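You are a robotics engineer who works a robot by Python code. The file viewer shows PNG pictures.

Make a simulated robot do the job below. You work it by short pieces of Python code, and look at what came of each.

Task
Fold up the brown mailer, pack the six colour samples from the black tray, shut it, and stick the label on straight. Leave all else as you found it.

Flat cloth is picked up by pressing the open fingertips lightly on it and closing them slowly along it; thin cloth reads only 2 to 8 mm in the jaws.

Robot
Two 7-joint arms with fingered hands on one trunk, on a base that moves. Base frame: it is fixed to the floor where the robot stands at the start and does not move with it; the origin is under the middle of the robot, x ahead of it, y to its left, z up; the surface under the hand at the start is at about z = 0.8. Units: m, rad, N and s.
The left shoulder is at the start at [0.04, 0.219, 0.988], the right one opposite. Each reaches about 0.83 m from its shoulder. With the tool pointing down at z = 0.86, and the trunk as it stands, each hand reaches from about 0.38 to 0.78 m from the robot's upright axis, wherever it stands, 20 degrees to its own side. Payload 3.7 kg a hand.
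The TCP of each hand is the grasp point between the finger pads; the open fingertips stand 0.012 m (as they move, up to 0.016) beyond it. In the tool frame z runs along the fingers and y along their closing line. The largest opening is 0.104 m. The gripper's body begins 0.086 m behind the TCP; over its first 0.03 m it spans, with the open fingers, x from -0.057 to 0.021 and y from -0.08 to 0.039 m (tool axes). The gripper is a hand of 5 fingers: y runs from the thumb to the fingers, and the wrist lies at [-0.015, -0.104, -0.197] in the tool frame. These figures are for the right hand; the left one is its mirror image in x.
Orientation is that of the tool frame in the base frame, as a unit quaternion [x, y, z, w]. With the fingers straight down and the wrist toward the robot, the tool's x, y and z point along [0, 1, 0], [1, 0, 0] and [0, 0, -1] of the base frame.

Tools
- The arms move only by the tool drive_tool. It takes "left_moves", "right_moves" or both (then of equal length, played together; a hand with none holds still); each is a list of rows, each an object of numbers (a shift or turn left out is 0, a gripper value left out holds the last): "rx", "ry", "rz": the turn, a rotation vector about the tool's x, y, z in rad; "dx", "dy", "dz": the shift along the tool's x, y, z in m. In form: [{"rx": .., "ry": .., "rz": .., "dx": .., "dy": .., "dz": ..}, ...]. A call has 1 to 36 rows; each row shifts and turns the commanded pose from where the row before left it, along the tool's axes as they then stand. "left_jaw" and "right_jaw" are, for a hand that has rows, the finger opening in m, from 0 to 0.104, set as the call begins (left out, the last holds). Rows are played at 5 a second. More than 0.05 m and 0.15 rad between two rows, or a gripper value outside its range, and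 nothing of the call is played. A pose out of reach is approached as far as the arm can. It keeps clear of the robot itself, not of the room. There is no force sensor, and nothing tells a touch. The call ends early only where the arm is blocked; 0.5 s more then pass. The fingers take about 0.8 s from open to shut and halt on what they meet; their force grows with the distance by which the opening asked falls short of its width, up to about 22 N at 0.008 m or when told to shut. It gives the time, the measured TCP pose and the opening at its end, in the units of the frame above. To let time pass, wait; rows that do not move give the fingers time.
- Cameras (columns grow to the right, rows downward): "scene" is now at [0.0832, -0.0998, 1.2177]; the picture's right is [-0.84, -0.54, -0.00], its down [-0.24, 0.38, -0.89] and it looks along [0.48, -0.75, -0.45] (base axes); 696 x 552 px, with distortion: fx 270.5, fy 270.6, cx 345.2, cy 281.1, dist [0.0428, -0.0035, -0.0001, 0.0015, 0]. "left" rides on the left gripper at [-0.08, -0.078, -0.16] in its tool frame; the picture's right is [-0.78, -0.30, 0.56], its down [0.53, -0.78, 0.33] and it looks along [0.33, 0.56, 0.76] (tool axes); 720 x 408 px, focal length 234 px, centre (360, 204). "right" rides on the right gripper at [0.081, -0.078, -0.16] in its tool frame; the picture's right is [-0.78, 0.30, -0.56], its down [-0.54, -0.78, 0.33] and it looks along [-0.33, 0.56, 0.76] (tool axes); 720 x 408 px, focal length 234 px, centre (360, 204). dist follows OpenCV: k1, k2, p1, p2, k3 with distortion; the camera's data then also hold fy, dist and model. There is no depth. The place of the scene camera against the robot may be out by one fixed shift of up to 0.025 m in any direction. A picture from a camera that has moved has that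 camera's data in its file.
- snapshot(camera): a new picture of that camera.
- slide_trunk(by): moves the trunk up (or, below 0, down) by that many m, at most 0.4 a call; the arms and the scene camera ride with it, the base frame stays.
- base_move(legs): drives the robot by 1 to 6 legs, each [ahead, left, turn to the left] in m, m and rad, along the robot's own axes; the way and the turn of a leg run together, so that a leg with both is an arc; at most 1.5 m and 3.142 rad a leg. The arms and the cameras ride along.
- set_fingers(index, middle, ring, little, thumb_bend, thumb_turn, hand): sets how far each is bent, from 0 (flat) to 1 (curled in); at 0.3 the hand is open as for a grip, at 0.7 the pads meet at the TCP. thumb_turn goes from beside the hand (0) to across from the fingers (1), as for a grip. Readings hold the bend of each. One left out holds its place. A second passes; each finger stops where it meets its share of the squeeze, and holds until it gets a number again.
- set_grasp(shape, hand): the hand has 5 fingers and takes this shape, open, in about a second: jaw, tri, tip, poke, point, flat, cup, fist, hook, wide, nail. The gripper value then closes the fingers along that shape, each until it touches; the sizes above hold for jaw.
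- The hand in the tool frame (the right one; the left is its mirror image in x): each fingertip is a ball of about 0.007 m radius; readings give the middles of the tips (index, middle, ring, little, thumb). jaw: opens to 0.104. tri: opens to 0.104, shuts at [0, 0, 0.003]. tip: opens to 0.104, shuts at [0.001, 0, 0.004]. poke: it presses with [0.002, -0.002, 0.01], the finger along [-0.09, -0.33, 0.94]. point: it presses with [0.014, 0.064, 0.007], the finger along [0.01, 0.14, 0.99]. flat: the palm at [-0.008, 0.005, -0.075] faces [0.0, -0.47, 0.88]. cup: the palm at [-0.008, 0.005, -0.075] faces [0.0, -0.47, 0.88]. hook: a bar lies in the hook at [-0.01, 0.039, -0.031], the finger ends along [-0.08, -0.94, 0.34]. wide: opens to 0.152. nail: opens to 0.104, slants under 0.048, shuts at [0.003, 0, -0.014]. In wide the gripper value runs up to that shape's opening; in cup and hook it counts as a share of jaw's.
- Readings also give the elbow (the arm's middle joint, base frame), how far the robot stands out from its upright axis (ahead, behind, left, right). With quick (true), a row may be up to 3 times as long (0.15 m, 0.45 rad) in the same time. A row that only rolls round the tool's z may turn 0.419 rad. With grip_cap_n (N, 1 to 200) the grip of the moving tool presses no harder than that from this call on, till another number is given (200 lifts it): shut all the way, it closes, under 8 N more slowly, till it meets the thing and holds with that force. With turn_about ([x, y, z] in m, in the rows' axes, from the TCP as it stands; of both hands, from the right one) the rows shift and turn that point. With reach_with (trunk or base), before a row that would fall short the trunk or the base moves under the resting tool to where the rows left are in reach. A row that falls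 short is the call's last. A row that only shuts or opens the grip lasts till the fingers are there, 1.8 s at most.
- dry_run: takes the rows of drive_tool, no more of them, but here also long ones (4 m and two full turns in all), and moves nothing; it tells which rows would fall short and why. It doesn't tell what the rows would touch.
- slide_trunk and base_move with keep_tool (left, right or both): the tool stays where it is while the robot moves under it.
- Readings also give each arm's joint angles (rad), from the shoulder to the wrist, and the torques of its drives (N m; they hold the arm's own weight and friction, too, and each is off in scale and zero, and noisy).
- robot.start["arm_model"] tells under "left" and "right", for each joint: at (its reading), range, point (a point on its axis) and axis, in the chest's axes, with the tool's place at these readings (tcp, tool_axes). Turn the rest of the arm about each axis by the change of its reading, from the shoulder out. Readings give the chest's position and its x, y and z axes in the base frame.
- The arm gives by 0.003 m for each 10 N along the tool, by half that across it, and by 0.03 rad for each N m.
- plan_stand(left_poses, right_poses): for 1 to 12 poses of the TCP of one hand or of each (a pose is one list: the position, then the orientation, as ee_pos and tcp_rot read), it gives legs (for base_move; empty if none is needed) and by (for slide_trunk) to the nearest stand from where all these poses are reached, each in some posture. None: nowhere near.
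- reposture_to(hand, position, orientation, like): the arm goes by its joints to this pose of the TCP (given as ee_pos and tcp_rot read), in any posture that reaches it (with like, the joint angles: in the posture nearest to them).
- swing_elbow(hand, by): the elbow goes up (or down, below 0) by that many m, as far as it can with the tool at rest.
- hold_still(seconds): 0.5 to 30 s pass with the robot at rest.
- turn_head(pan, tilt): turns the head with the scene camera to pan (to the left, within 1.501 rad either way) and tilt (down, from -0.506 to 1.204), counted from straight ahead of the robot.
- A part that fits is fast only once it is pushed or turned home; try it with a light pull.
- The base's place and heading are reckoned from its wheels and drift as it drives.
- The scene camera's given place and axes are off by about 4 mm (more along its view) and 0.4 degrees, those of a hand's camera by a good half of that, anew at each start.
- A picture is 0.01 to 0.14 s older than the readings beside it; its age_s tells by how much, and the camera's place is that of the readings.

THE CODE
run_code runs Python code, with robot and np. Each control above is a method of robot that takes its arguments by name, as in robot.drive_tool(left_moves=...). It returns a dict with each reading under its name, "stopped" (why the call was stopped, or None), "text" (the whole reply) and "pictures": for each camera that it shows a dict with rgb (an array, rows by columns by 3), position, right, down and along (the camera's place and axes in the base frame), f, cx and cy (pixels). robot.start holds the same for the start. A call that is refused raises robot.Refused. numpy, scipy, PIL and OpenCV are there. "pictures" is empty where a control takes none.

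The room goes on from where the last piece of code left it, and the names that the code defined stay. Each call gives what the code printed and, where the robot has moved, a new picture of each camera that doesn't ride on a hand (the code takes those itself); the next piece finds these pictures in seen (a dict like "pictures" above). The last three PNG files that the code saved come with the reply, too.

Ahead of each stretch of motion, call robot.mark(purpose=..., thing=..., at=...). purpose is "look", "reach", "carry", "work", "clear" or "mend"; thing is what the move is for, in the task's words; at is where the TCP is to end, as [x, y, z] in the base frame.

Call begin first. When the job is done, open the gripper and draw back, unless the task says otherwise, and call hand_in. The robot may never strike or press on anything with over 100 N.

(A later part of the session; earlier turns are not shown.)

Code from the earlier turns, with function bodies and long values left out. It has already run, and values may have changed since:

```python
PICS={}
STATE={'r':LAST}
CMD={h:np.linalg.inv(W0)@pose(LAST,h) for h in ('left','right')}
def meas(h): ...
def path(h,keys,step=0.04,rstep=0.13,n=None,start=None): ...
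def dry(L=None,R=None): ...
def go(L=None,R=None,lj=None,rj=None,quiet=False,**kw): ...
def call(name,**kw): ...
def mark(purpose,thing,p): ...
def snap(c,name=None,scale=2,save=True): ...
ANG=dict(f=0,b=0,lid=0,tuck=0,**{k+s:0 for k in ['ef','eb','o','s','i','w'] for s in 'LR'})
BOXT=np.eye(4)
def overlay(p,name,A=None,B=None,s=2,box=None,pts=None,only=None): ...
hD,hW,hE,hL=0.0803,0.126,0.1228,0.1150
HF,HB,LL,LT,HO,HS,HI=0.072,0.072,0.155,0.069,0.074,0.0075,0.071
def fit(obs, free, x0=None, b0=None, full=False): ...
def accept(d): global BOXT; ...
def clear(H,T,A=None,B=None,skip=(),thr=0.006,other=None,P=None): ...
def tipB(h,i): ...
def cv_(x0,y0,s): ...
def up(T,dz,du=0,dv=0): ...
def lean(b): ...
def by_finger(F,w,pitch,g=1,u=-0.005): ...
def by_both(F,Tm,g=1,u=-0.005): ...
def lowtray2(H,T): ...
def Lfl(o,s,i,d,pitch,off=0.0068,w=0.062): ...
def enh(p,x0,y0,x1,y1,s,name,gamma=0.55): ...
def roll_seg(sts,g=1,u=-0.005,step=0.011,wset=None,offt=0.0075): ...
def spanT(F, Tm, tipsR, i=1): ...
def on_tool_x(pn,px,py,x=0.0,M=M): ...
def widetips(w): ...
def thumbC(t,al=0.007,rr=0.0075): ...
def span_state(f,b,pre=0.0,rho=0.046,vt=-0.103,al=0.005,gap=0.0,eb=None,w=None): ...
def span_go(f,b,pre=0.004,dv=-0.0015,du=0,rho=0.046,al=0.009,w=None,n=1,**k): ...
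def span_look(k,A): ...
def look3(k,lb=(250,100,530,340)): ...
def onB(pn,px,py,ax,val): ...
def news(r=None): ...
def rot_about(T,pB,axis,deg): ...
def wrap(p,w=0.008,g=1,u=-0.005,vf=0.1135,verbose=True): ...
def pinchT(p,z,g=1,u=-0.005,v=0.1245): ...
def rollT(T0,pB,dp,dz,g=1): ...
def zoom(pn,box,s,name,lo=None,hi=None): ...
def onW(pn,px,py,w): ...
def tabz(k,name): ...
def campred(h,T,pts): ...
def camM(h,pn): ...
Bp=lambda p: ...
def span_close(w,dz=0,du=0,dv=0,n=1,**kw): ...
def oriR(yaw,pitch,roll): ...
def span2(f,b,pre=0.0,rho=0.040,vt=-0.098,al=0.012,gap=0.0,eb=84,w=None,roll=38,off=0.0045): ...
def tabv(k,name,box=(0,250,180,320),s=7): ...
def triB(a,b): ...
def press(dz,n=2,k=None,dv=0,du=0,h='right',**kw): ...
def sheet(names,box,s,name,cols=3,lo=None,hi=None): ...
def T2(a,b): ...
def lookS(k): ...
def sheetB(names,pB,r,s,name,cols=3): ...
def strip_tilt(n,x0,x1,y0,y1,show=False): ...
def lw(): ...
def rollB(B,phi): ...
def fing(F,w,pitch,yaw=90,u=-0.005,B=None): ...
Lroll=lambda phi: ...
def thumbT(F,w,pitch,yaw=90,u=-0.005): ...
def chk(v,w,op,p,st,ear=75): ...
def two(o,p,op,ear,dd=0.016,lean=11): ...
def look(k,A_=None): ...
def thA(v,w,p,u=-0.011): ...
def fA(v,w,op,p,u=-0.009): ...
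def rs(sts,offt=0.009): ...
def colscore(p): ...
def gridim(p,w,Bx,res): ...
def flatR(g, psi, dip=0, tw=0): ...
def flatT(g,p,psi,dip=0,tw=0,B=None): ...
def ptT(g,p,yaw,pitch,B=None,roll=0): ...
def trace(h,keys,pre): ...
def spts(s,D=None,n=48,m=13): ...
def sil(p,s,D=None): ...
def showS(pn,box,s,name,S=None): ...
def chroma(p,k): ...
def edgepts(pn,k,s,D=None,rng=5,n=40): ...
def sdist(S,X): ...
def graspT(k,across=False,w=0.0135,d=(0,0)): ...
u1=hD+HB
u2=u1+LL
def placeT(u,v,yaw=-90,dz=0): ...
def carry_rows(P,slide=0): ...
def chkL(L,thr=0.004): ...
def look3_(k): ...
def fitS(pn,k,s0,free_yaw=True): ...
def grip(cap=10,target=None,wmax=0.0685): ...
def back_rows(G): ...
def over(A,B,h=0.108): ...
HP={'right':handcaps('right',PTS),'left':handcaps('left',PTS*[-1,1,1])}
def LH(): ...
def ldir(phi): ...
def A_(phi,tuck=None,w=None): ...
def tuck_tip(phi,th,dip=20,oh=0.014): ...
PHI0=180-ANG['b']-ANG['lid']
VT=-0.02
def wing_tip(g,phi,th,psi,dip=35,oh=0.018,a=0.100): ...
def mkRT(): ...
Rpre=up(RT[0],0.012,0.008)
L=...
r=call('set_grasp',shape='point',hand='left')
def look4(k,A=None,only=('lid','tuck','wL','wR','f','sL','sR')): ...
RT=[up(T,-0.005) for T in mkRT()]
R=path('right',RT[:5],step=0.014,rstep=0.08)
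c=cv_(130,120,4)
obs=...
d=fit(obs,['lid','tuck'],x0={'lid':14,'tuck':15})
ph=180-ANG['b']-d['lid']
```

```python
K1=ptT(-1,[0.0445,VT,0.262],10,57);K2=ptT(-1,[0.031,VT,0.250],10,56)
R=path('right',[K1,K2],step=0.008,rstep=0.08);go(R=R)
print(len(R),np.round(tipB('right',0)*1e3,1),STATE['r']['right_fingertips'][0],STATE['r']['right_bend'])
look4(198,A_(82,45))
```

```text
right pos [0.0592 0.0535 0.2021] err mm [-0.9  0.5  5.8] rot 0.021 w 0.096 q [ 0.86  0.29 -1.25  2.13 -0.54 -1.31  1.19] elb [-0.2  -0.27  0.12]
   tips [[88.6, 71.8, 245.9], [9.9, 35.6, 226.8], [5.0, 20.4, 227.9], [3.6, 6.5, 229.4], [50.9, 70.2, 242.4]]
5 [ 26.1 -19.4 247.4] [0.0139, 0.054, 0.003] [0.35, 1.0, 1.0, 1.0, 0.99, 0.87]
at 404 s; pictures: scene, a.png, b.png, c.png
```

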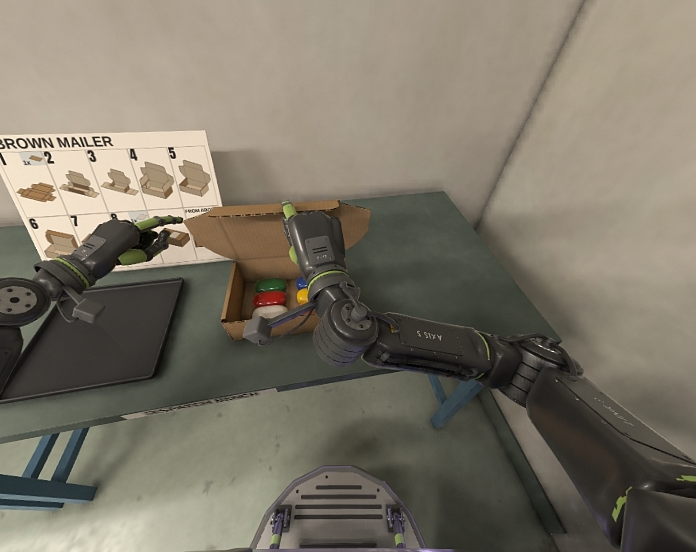

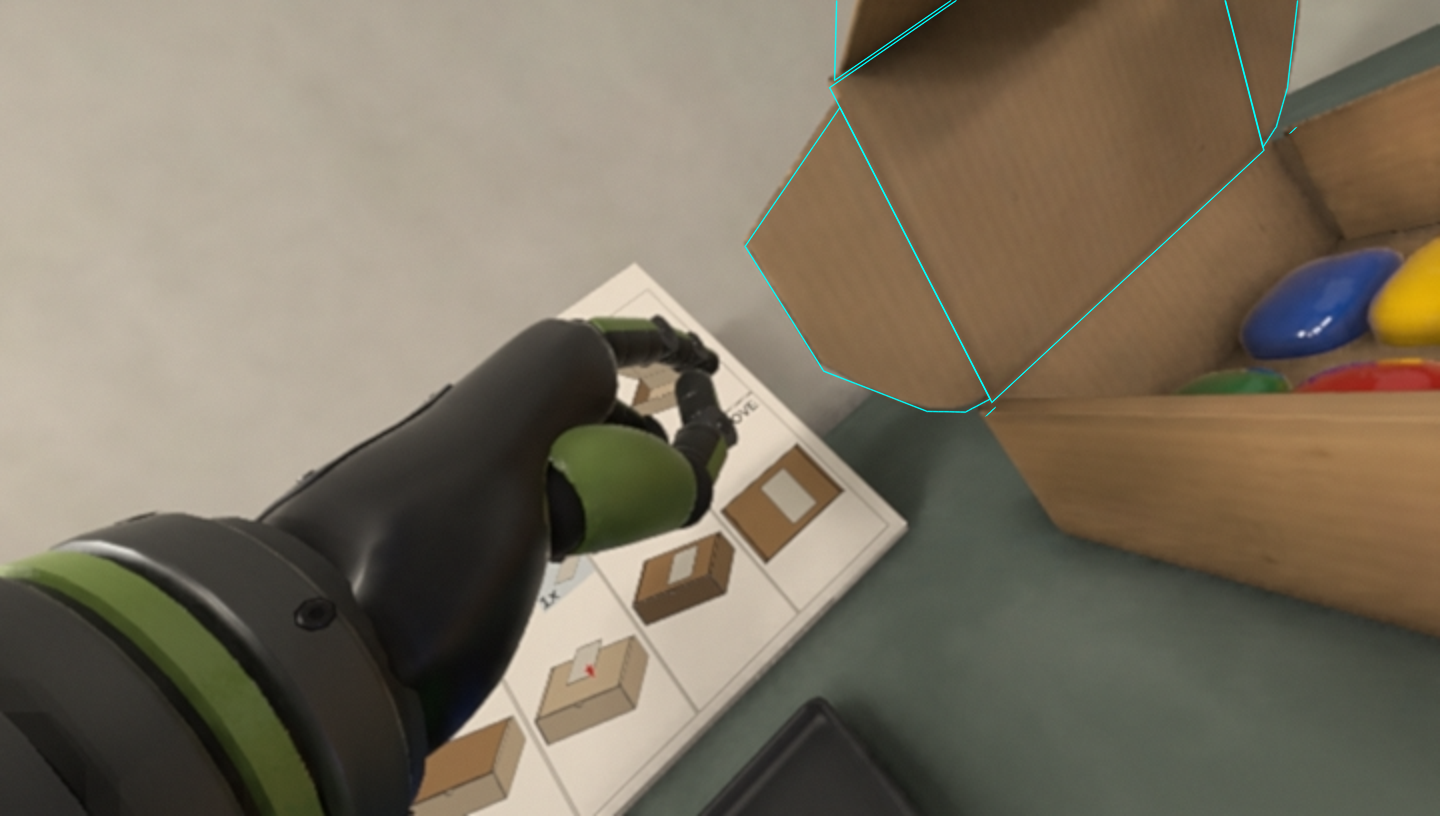

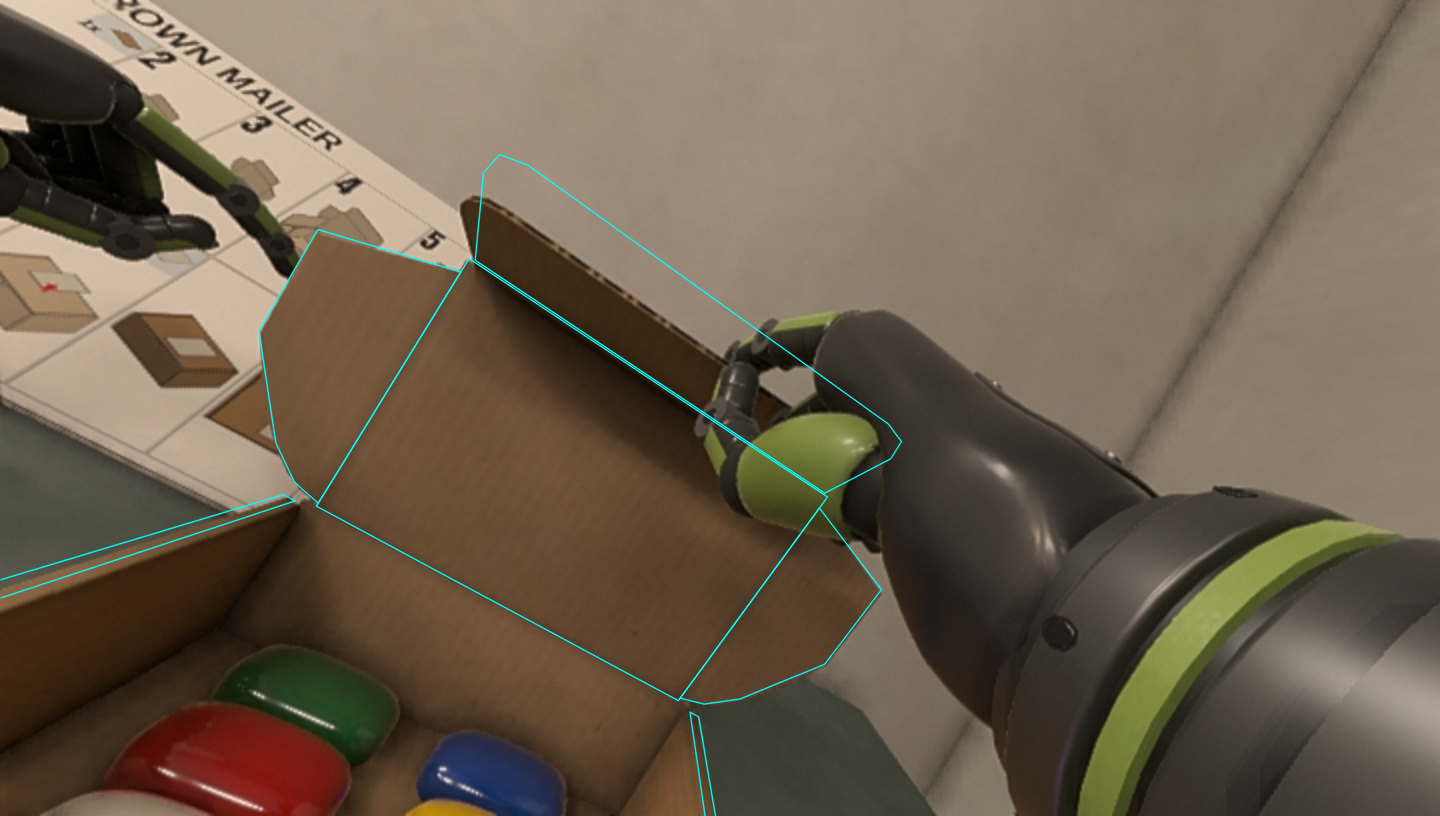

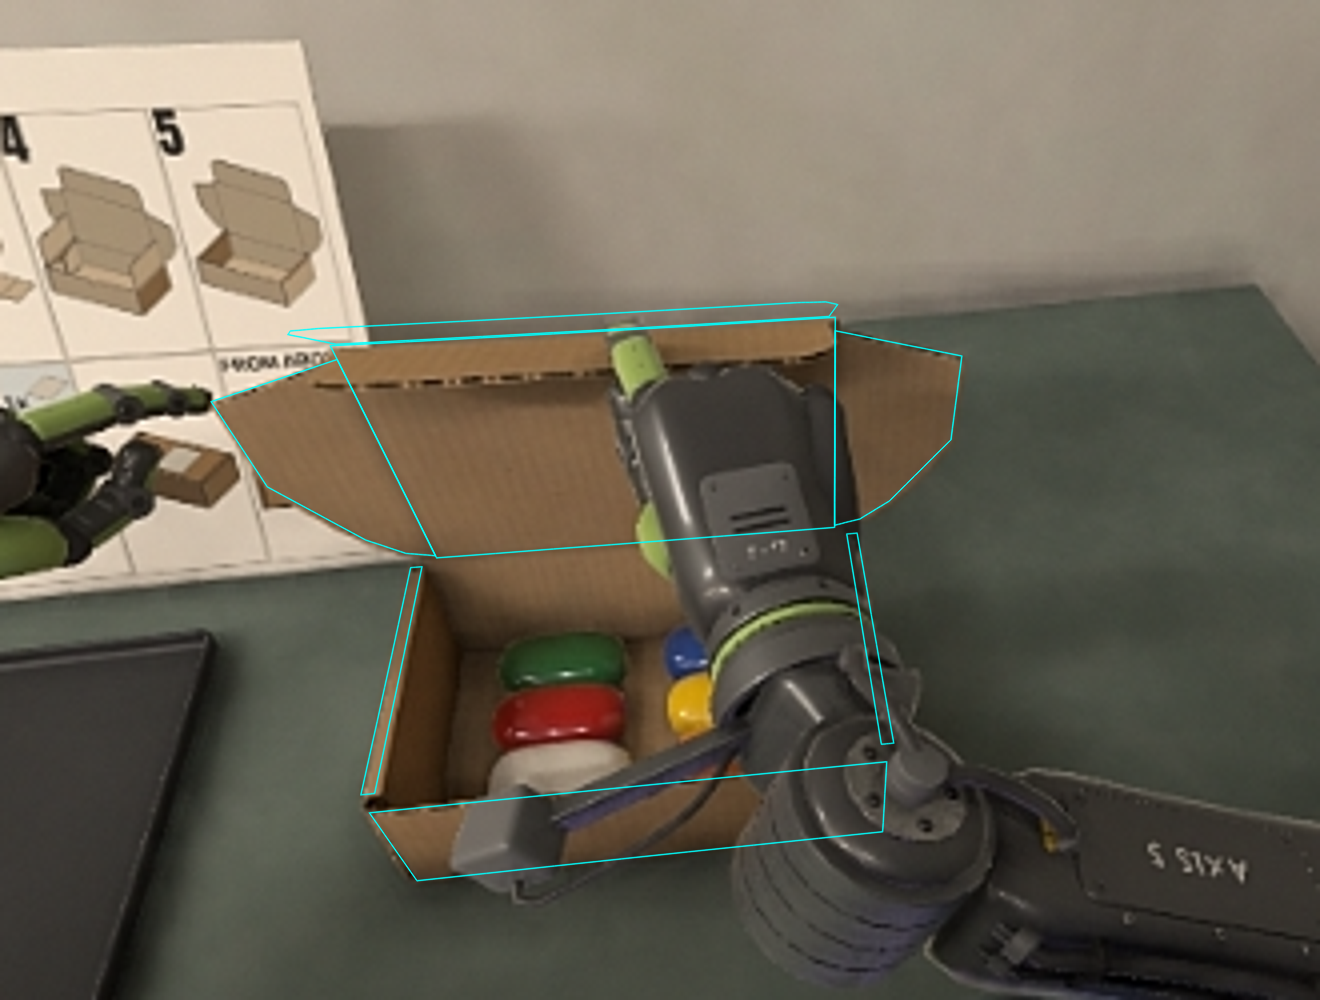

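```python
K3=ptT(-1,[0.032,VT,0.225],10,56)
R=path('right',[K3],step=0.009,rstep=0.08);go(R=R)
print(len(R),np.round(tipB('right',0)*1e3,1),STATE['r']['right_fingertips'][0],STATE['r']['right_bend'])
look4(199,A_(85,102))
```

```text
right pos [0.0574 0.0505 0.1779] err mm [-3.7 -2.6  6.6] rot 0.016 w 0.096 q [ 0.81  0.3  -1.28  2.11 -0.6  -1.28  1.23] elb [-0.21 -0.27  0.11]
   tips [[88.5, 69.4, 229.6], [8.1, 32.8, 202.9], [3.2, 17.6, 204.0], [1.7, 3.7, 205.5], [49.3, 67.3, 218.1]]
3 [ 26.1 -21.8 231.1] [0.0143, 0.0616, -0.0001] [0.29, 1.0, 1.0, 1.0, 0.99, 0.87]
at 405 s; pictures: scene, a.png, b.png, c.png
```

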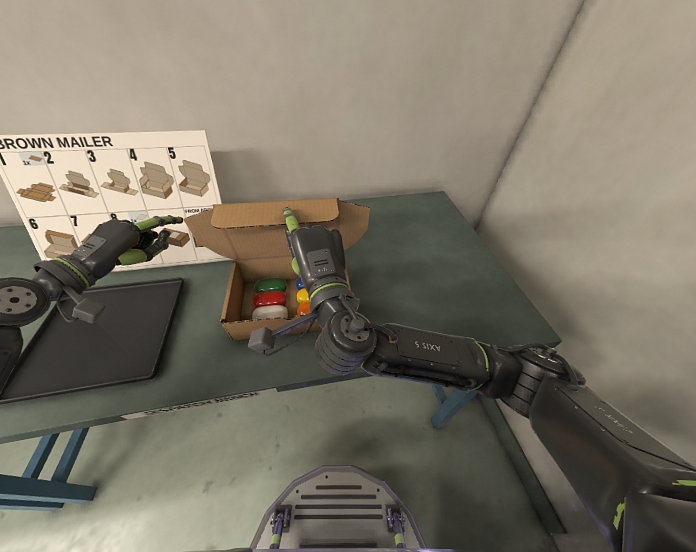

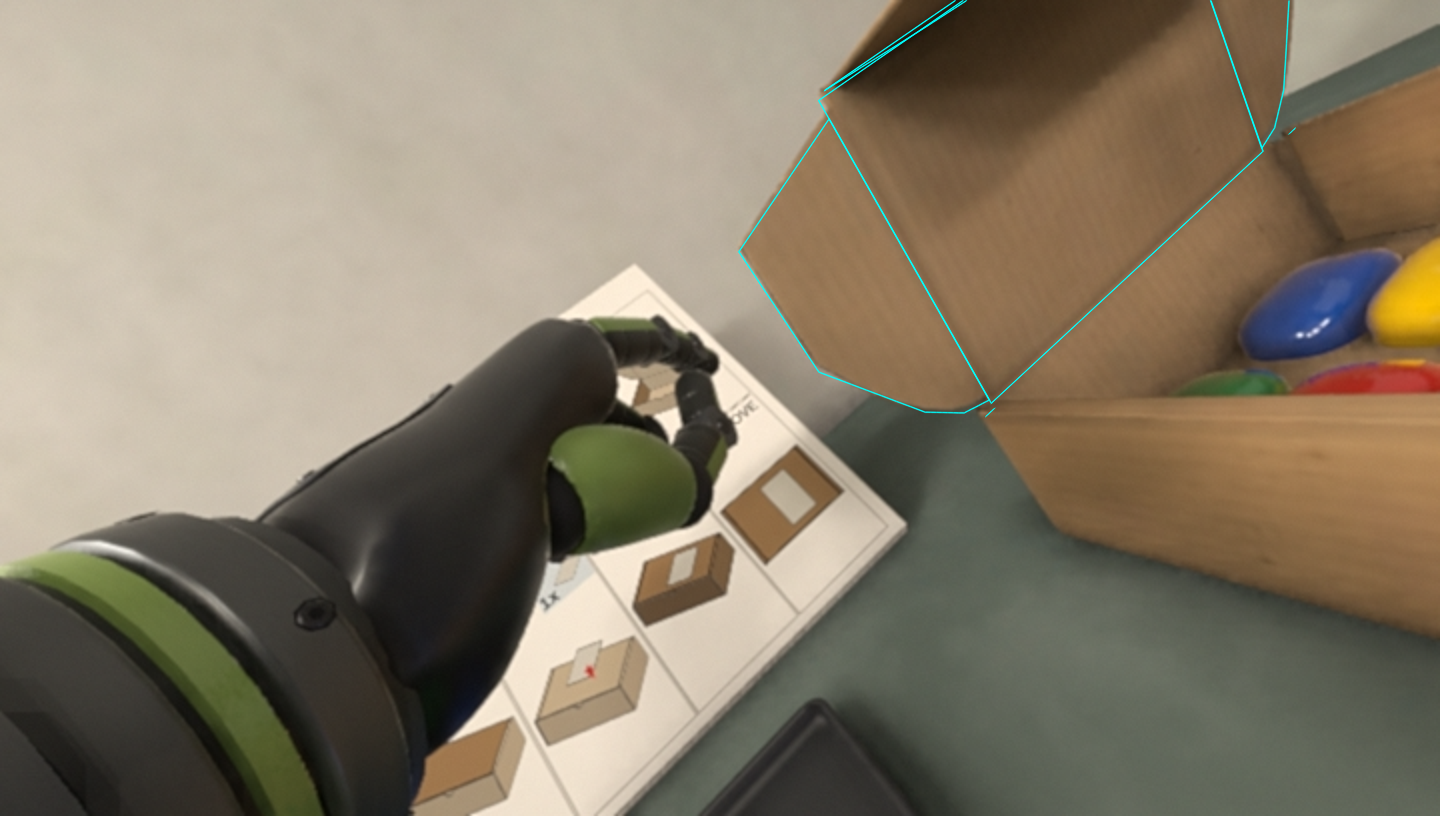

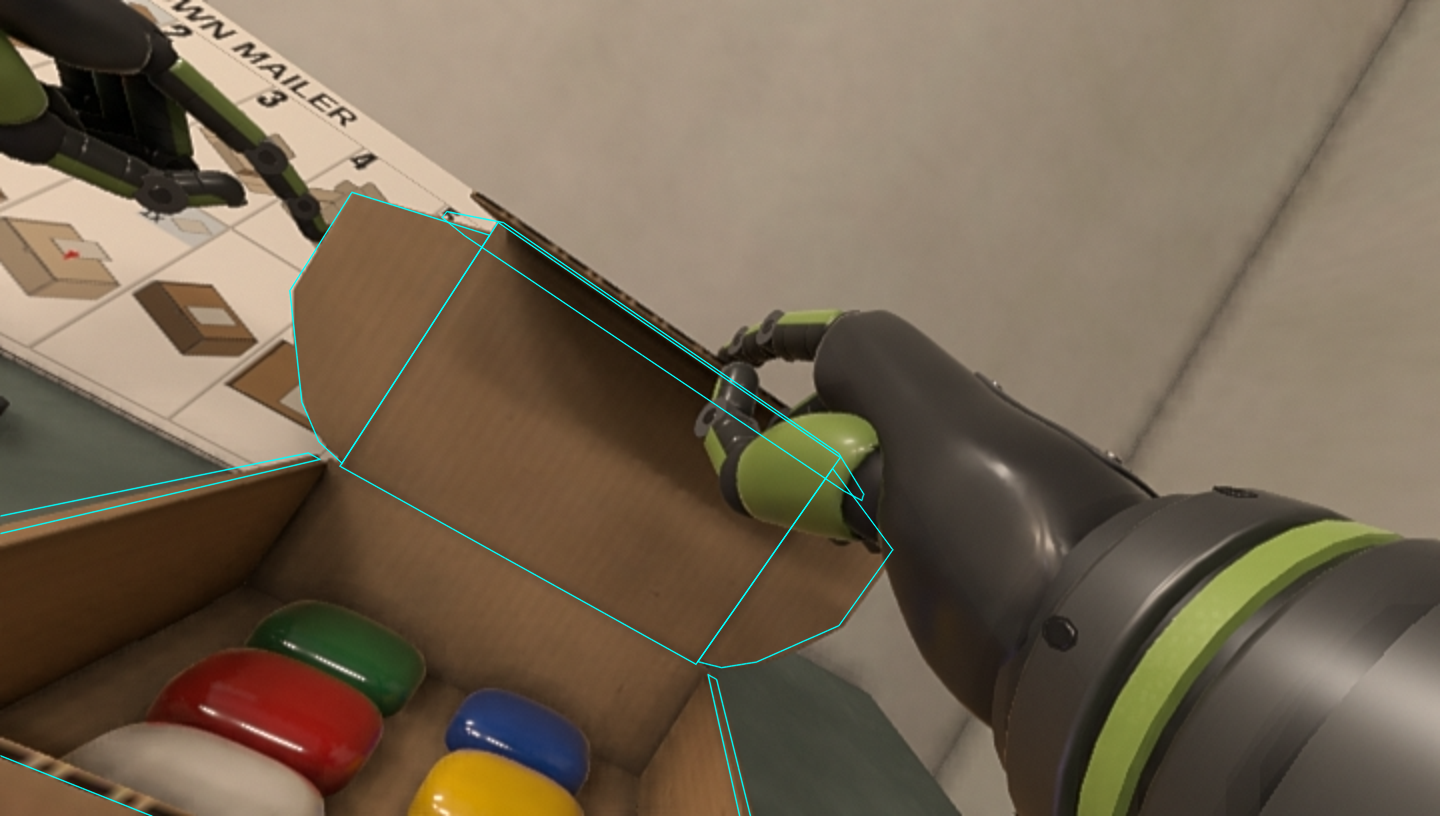

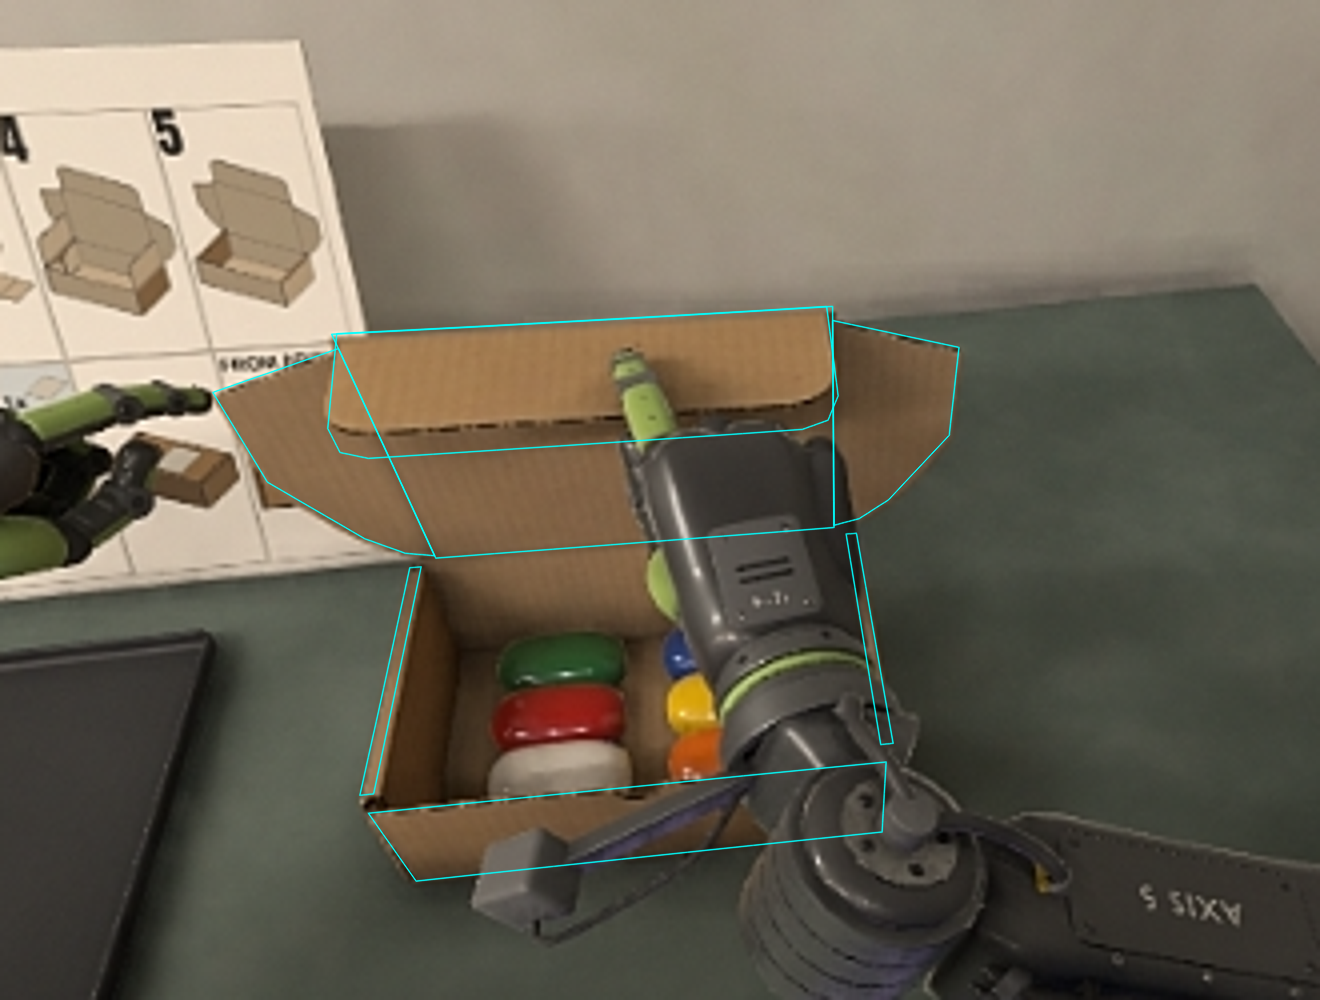

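```python
K4=ptT(-1,[0.033,VT,0.209],10,56)
Rw0=ptT(-1,wing_tip(-1,PHI0,0,30)+[0.002,-0.022,-0.003],30,45)
R1=path('right',[K4],step=0.009)
R2=path('right',[ptT(-1,[0.028,VT,0.245],10,56),ptT(-1,[0.022,VT,0.272],10,54)],start=K4,step=0.022)
R3=path('right',[ptT(-1,[0.005,-0.05,0.280],12,52),ptT(-1,[0.01,-0.15,0.245],22,48),ptT(-1,[0.06,-0.21,0.185],29,45),Rw0],start=R2[-1],step=0.042)
print([clear(HP['right'],T,A_(PHI0,50),thr=0.015) for T in R3])
go(R=R1+R2,quiet=True);mark('reach','right wing of the mailer lid',Rw0[:3,3]);go(R=R3)
print(np.round(tipB('right',0)*1e3,1),np.round(tipB('left',0)*1e3,1),STATE['r']['right_fingertips'][0],STATE['r']['left_fingertips'][0])
look4(200,A_(PHI0,50))
```

```text
[{}, {}, {}, {}, {}, {}, {}, {}]
right pos [ 0.1355 -0.1449  0.1271] err mm [-4.5 -2.7  4.7] rot 0.005 w 0.096 q [ 0.98  0.91 -1.18  1.79  0.26 -0.21  0.96] elb [-0.29 -0.43  0.2 ]
   tips [[168.3, -113.1, 170.6], [100.7, -175.3, 162.1], [101.5, -191.1, 164.7], [105.2, -204.4, 166.9], [129.5, -127.8, 167.6]]
[ 110.2 -202.2  172.1] [115.4 206.1 167.7] [0.0126, 0.0618, 0.0003] [-0.0137, 0.0623, -0.0003]
at 409 s; pictures: scene, a.png, b.png, c.png
```

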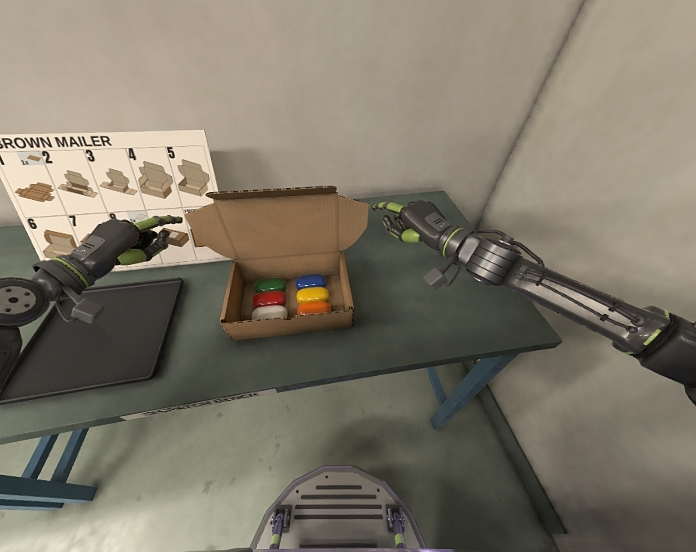

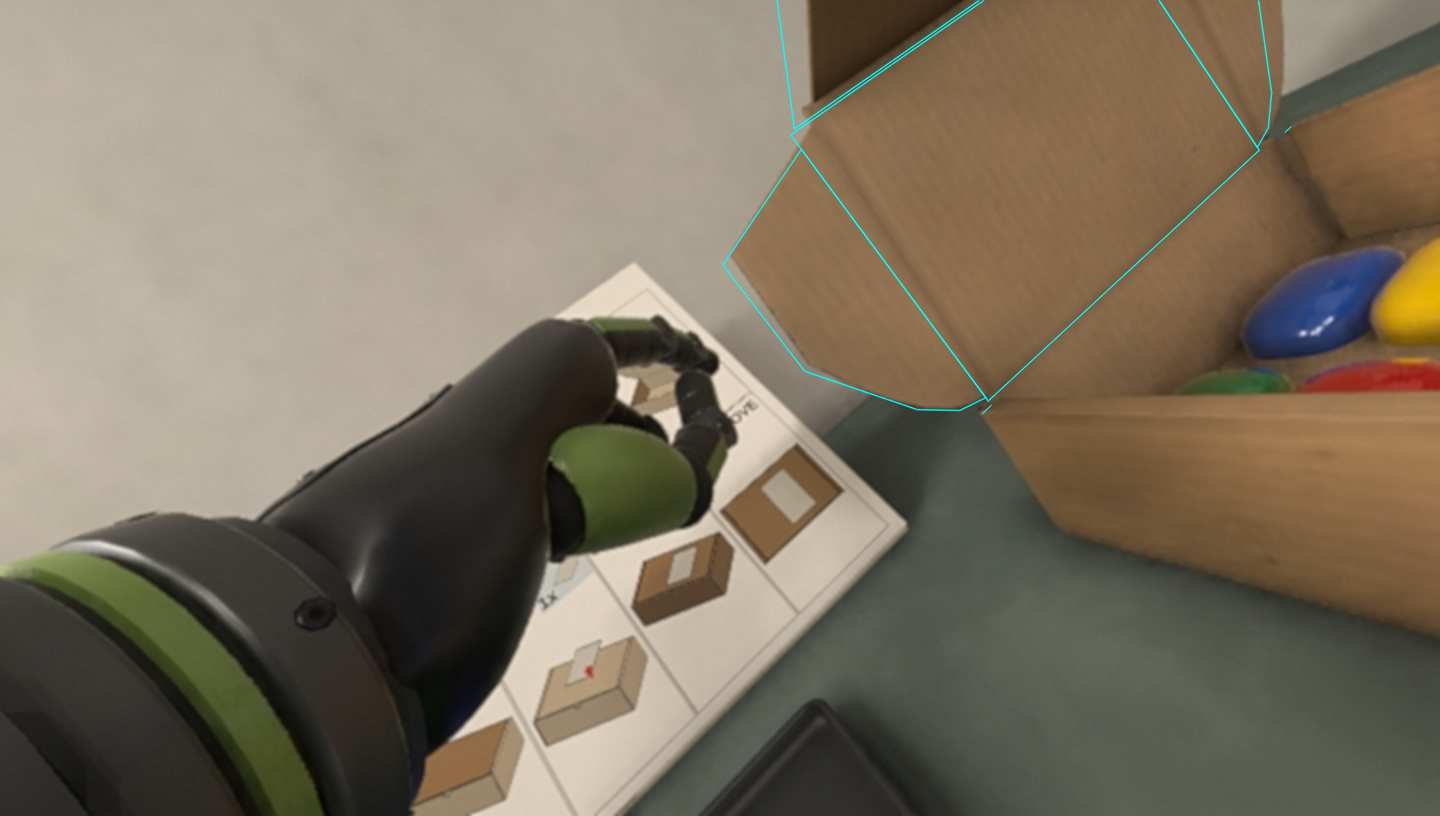

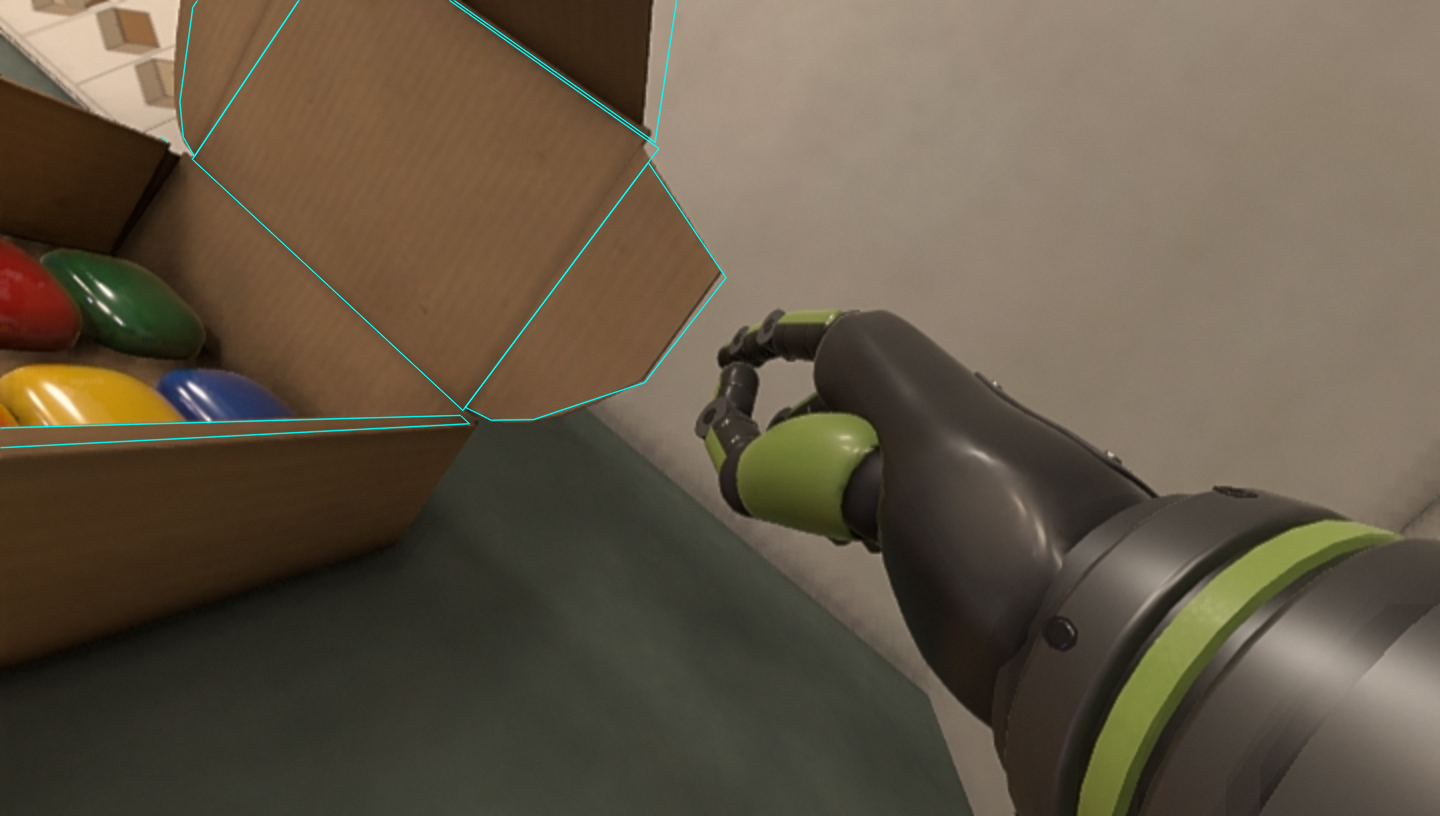

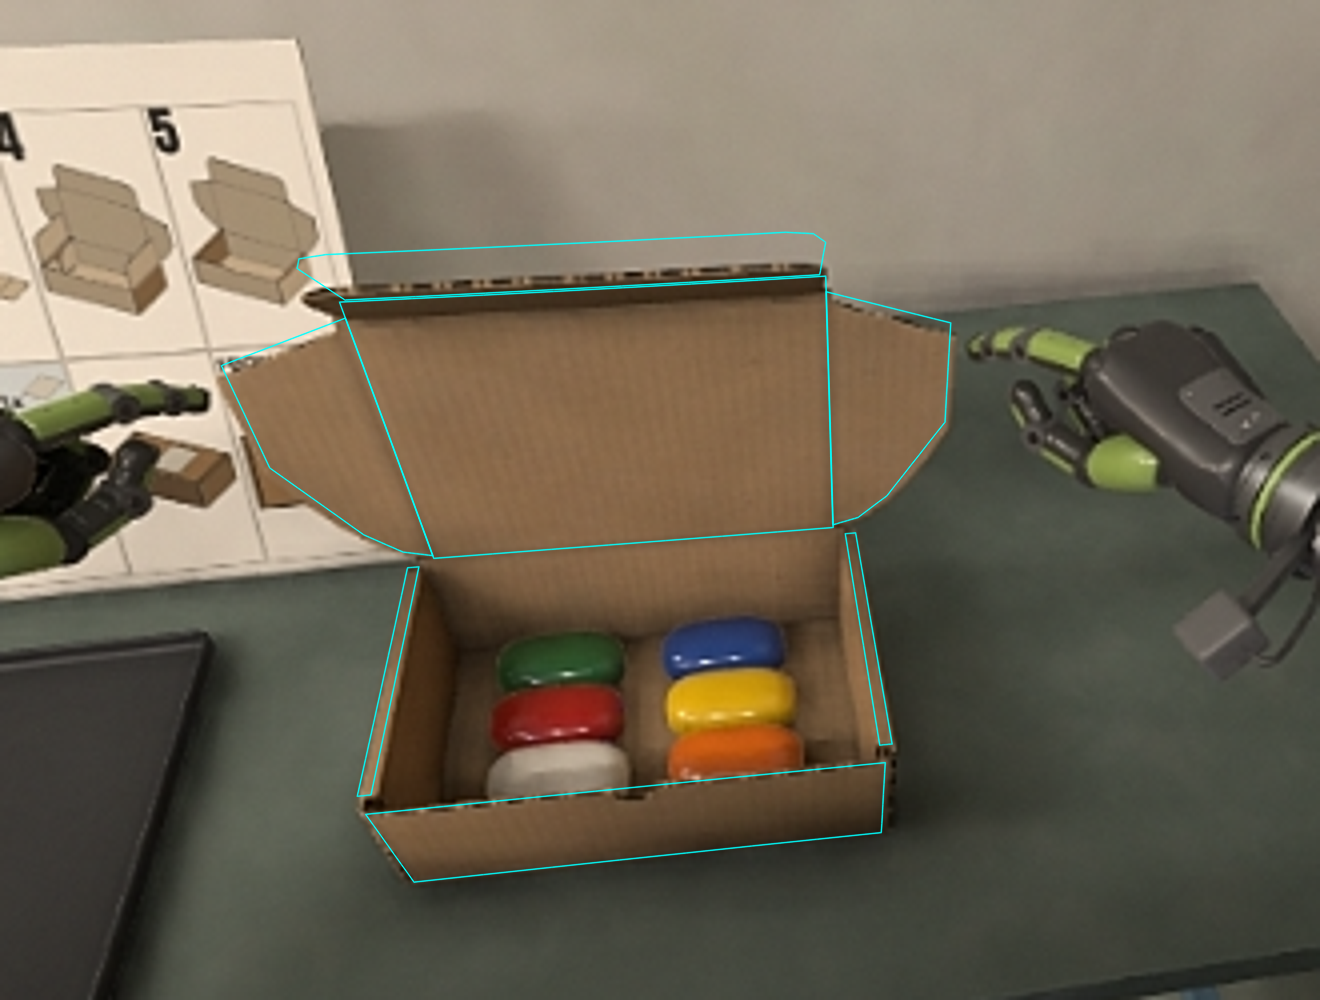

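```python
c=cv_(130,120,4)
obs=[('s200','wL',(u1+0.126,hL+0.064),*c(217,375)),('s200','wR',(u1+0.126,-hL-0.064),*c(953,330)),('s200','base',(-hD-0.001,hW,0),*c(411,880)),('s200','base',(-hD-0.001,-hW,0),*c(893,826)),
('s200','tuck',((u2+LT,0.09),(u2+LT,-0.09)),*c(450,284)),('s200','tuck',((u2+LT,0.09),(u2+LT,-0.09)),*c(750,270)),
('l200','wL',(u1+0.126,hL+0.064),727,260),('l200','wL',(u1+0.067,hL+0.064),810,370),('l200','lid',(u2,hL),803,109),
('r200','wR',(u1+0.126,-hL-0.064),723,272),('r200','wR',(u1+0.067,-hL-0.064),645,378),('r200','lid',(u2,-hL),652,131),('r200','base',(hD,-hW-0.001,0),395,545),('l200','base',(hD,hW+0.001,0),1057,525)]
d=fit(obs,['u','v','yaw','lid','tuck'],x0={'lid':2,'tuck':60});accept(d);PHI0=180-ANG['b']-ANG['lid'];print(PHI0)
for h in ('left','right'):print(h,((meas(h)[:3,3]-CMD[h][:3,3])@BOXT[:3,:3]*1e3).round(1),(tipB(h,0)*1e3).round(1))
print(onB('l200',727,260,2,0.1995),onB('r200',723,272,2,0.1995),triB(('l200',727,260),('s200',*c(217,375))),triB(('r200',723,272),('s200',*c(953,330))))
```

```text
{'u': 0.0655, 'v': 0.0903, 'yaw': -1.4869, 'lid': 3.9356, 'tuck': 51.3941} res [ 0.1 -0.   0.7  0.4  0.1 -0.4 -1.5  0.7 -0.2  0.2  1.2 -3.2 -0.2 -1.6
 -0.2  2.4  0.1 -0.4 -1.   2.3 -0.8  0.3  1.1 -0.2 -0.5  3.9]
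89.06442375671983
left [ 1.7  1.7 -3.7] [112.5 207.7 167.7]
right [-4.5 -2.8  4.7] [ 108.  -200.6  172.1]
[0.0846 0.181  0.1995] [ 0.0709 -0.1836  0.1995] [0.0858 0.1805 0.1995] [ 0.0857 -0.1781  0.2006]
at 409 s; pictures: none, as the robot has not moved
```

```python
CO={1:np.array([0,-0.002,0.003]),-1:np.array([0.002,0.003,-0.004])}
def WT(g,p,t,ps,pitch=45,ex=(0,0,0),**k):return ptT(g,wing_tip(g,p,t,ps,**k)+CO[g]+np.array(ex)*[1,g,1],-g*ps,pitch)
def both(keys,step=0.012,rstep=0.08):
    L=[];R=[];a,b=CMD['left'],CMD['right']
    for kl,kr in keys:
        n=max(len(path('left',[kl],step=step,rstep=rstep,start=a)),len(path('right',[kr],step=step,rstep=rstep,start=b)))
        L+=path('left',[kl],step=step,rstep=rstep,n=n,start=a);R+=path('right',[kr],step=step,rstep=rstep,n=n,start=b);a,b=kl,kr
    return L,R
S1=[(89,0,30,(0.003,0.004,0)),(86,6,30,(0,0,0)),(84,17,30,(0,-0.001,0)),(85,29,30,(0,-0.002,0)),(88,42,32,(0,-0.002,0))]
L,R=both([(WT(1,p,t,ps,ex=e),WT(-1,p,t,ps,ex=e)) for p,t,ps,e in S1],step=0.016)
S2=[(92,56,35),(95,70,39),(96,84,43),(95,95,45)]
print(len(L));dry(L+[WT(1,*s) for s in S2],R+[WT(-1,*s) for s in S2])
mark('work','wings of the mailer lid',L[-1][:3,3]);go(L,R)
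def tips2():print('L',np.round(tipB('left',0)*1e3,1),STATE['r']['left_fingertips'][0],'R',np.round(tipB('right',0)*1e3,1),STATE['r']['right_fingertips'][0])
tips2();print(wing_tip(1,88,42,32))
look4(201,A_(88,None,42))
```

```text
6
every row is in reach
left fingertips at the last pose, as now bent (base frame): [[0.545, -0.39, 0.979], [0.522, -0.3, 0.97], [0.532, -0.288, 0.971], [0.541, -0.279, 0.975], [0.522, -0.355, 0.976]]
right fingertips at the last pose, as now bent (base frame): [[0.483, -0.62, 0.975], [0.416, -0.683, 0.966], [0.417, -0.699, 0.968], [0.421, -0.711, 0.971], [0.444, -0.635, 0.972]]
left pos [0.0986 0.2845 0.1282] err mm [ 1.3  3.9 -1.4] rot 0.027 w 0.0959 q [-0.11  0.78  0.23  2.06  1.3  -0.56 -0.38] elb [-0.33  0.49  0.09]
   tips [[130.3, 252.6, 173.8], [65.5, 318.5, 163.5], [69.6, 334.0, 163.5], [72.6, 345.9, 167.0], [91.2, 270.2, 170.6]]
right pos [ 0.0885 -0.1074  0.1249] err mm [-0.9 -7.   2.3] rot 0.021 w 0.096 q [ 0.84  0.92 -1.09  1.99  0.13 -0.34  1.03] elb [-0.31 -0.43  0.18]
   tips [[120.4, -75.7, 169.0], [54.4, -139.2, 159.5], [55.7, -155.0, 161.8], [59.7, -168.3, 163.8], [82.0, -91.1, 165.6]]
L [ 60.6 163.9 175.3] [-0.0104, 0.0632, 0.0] R [  59.2 -164.5  170.5] [0.0123, 0.0618, 0.0002]
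[0.0581 0.1604 0.1726]
at 411 s; pictures: scene, a.png, b.png, c.png
```

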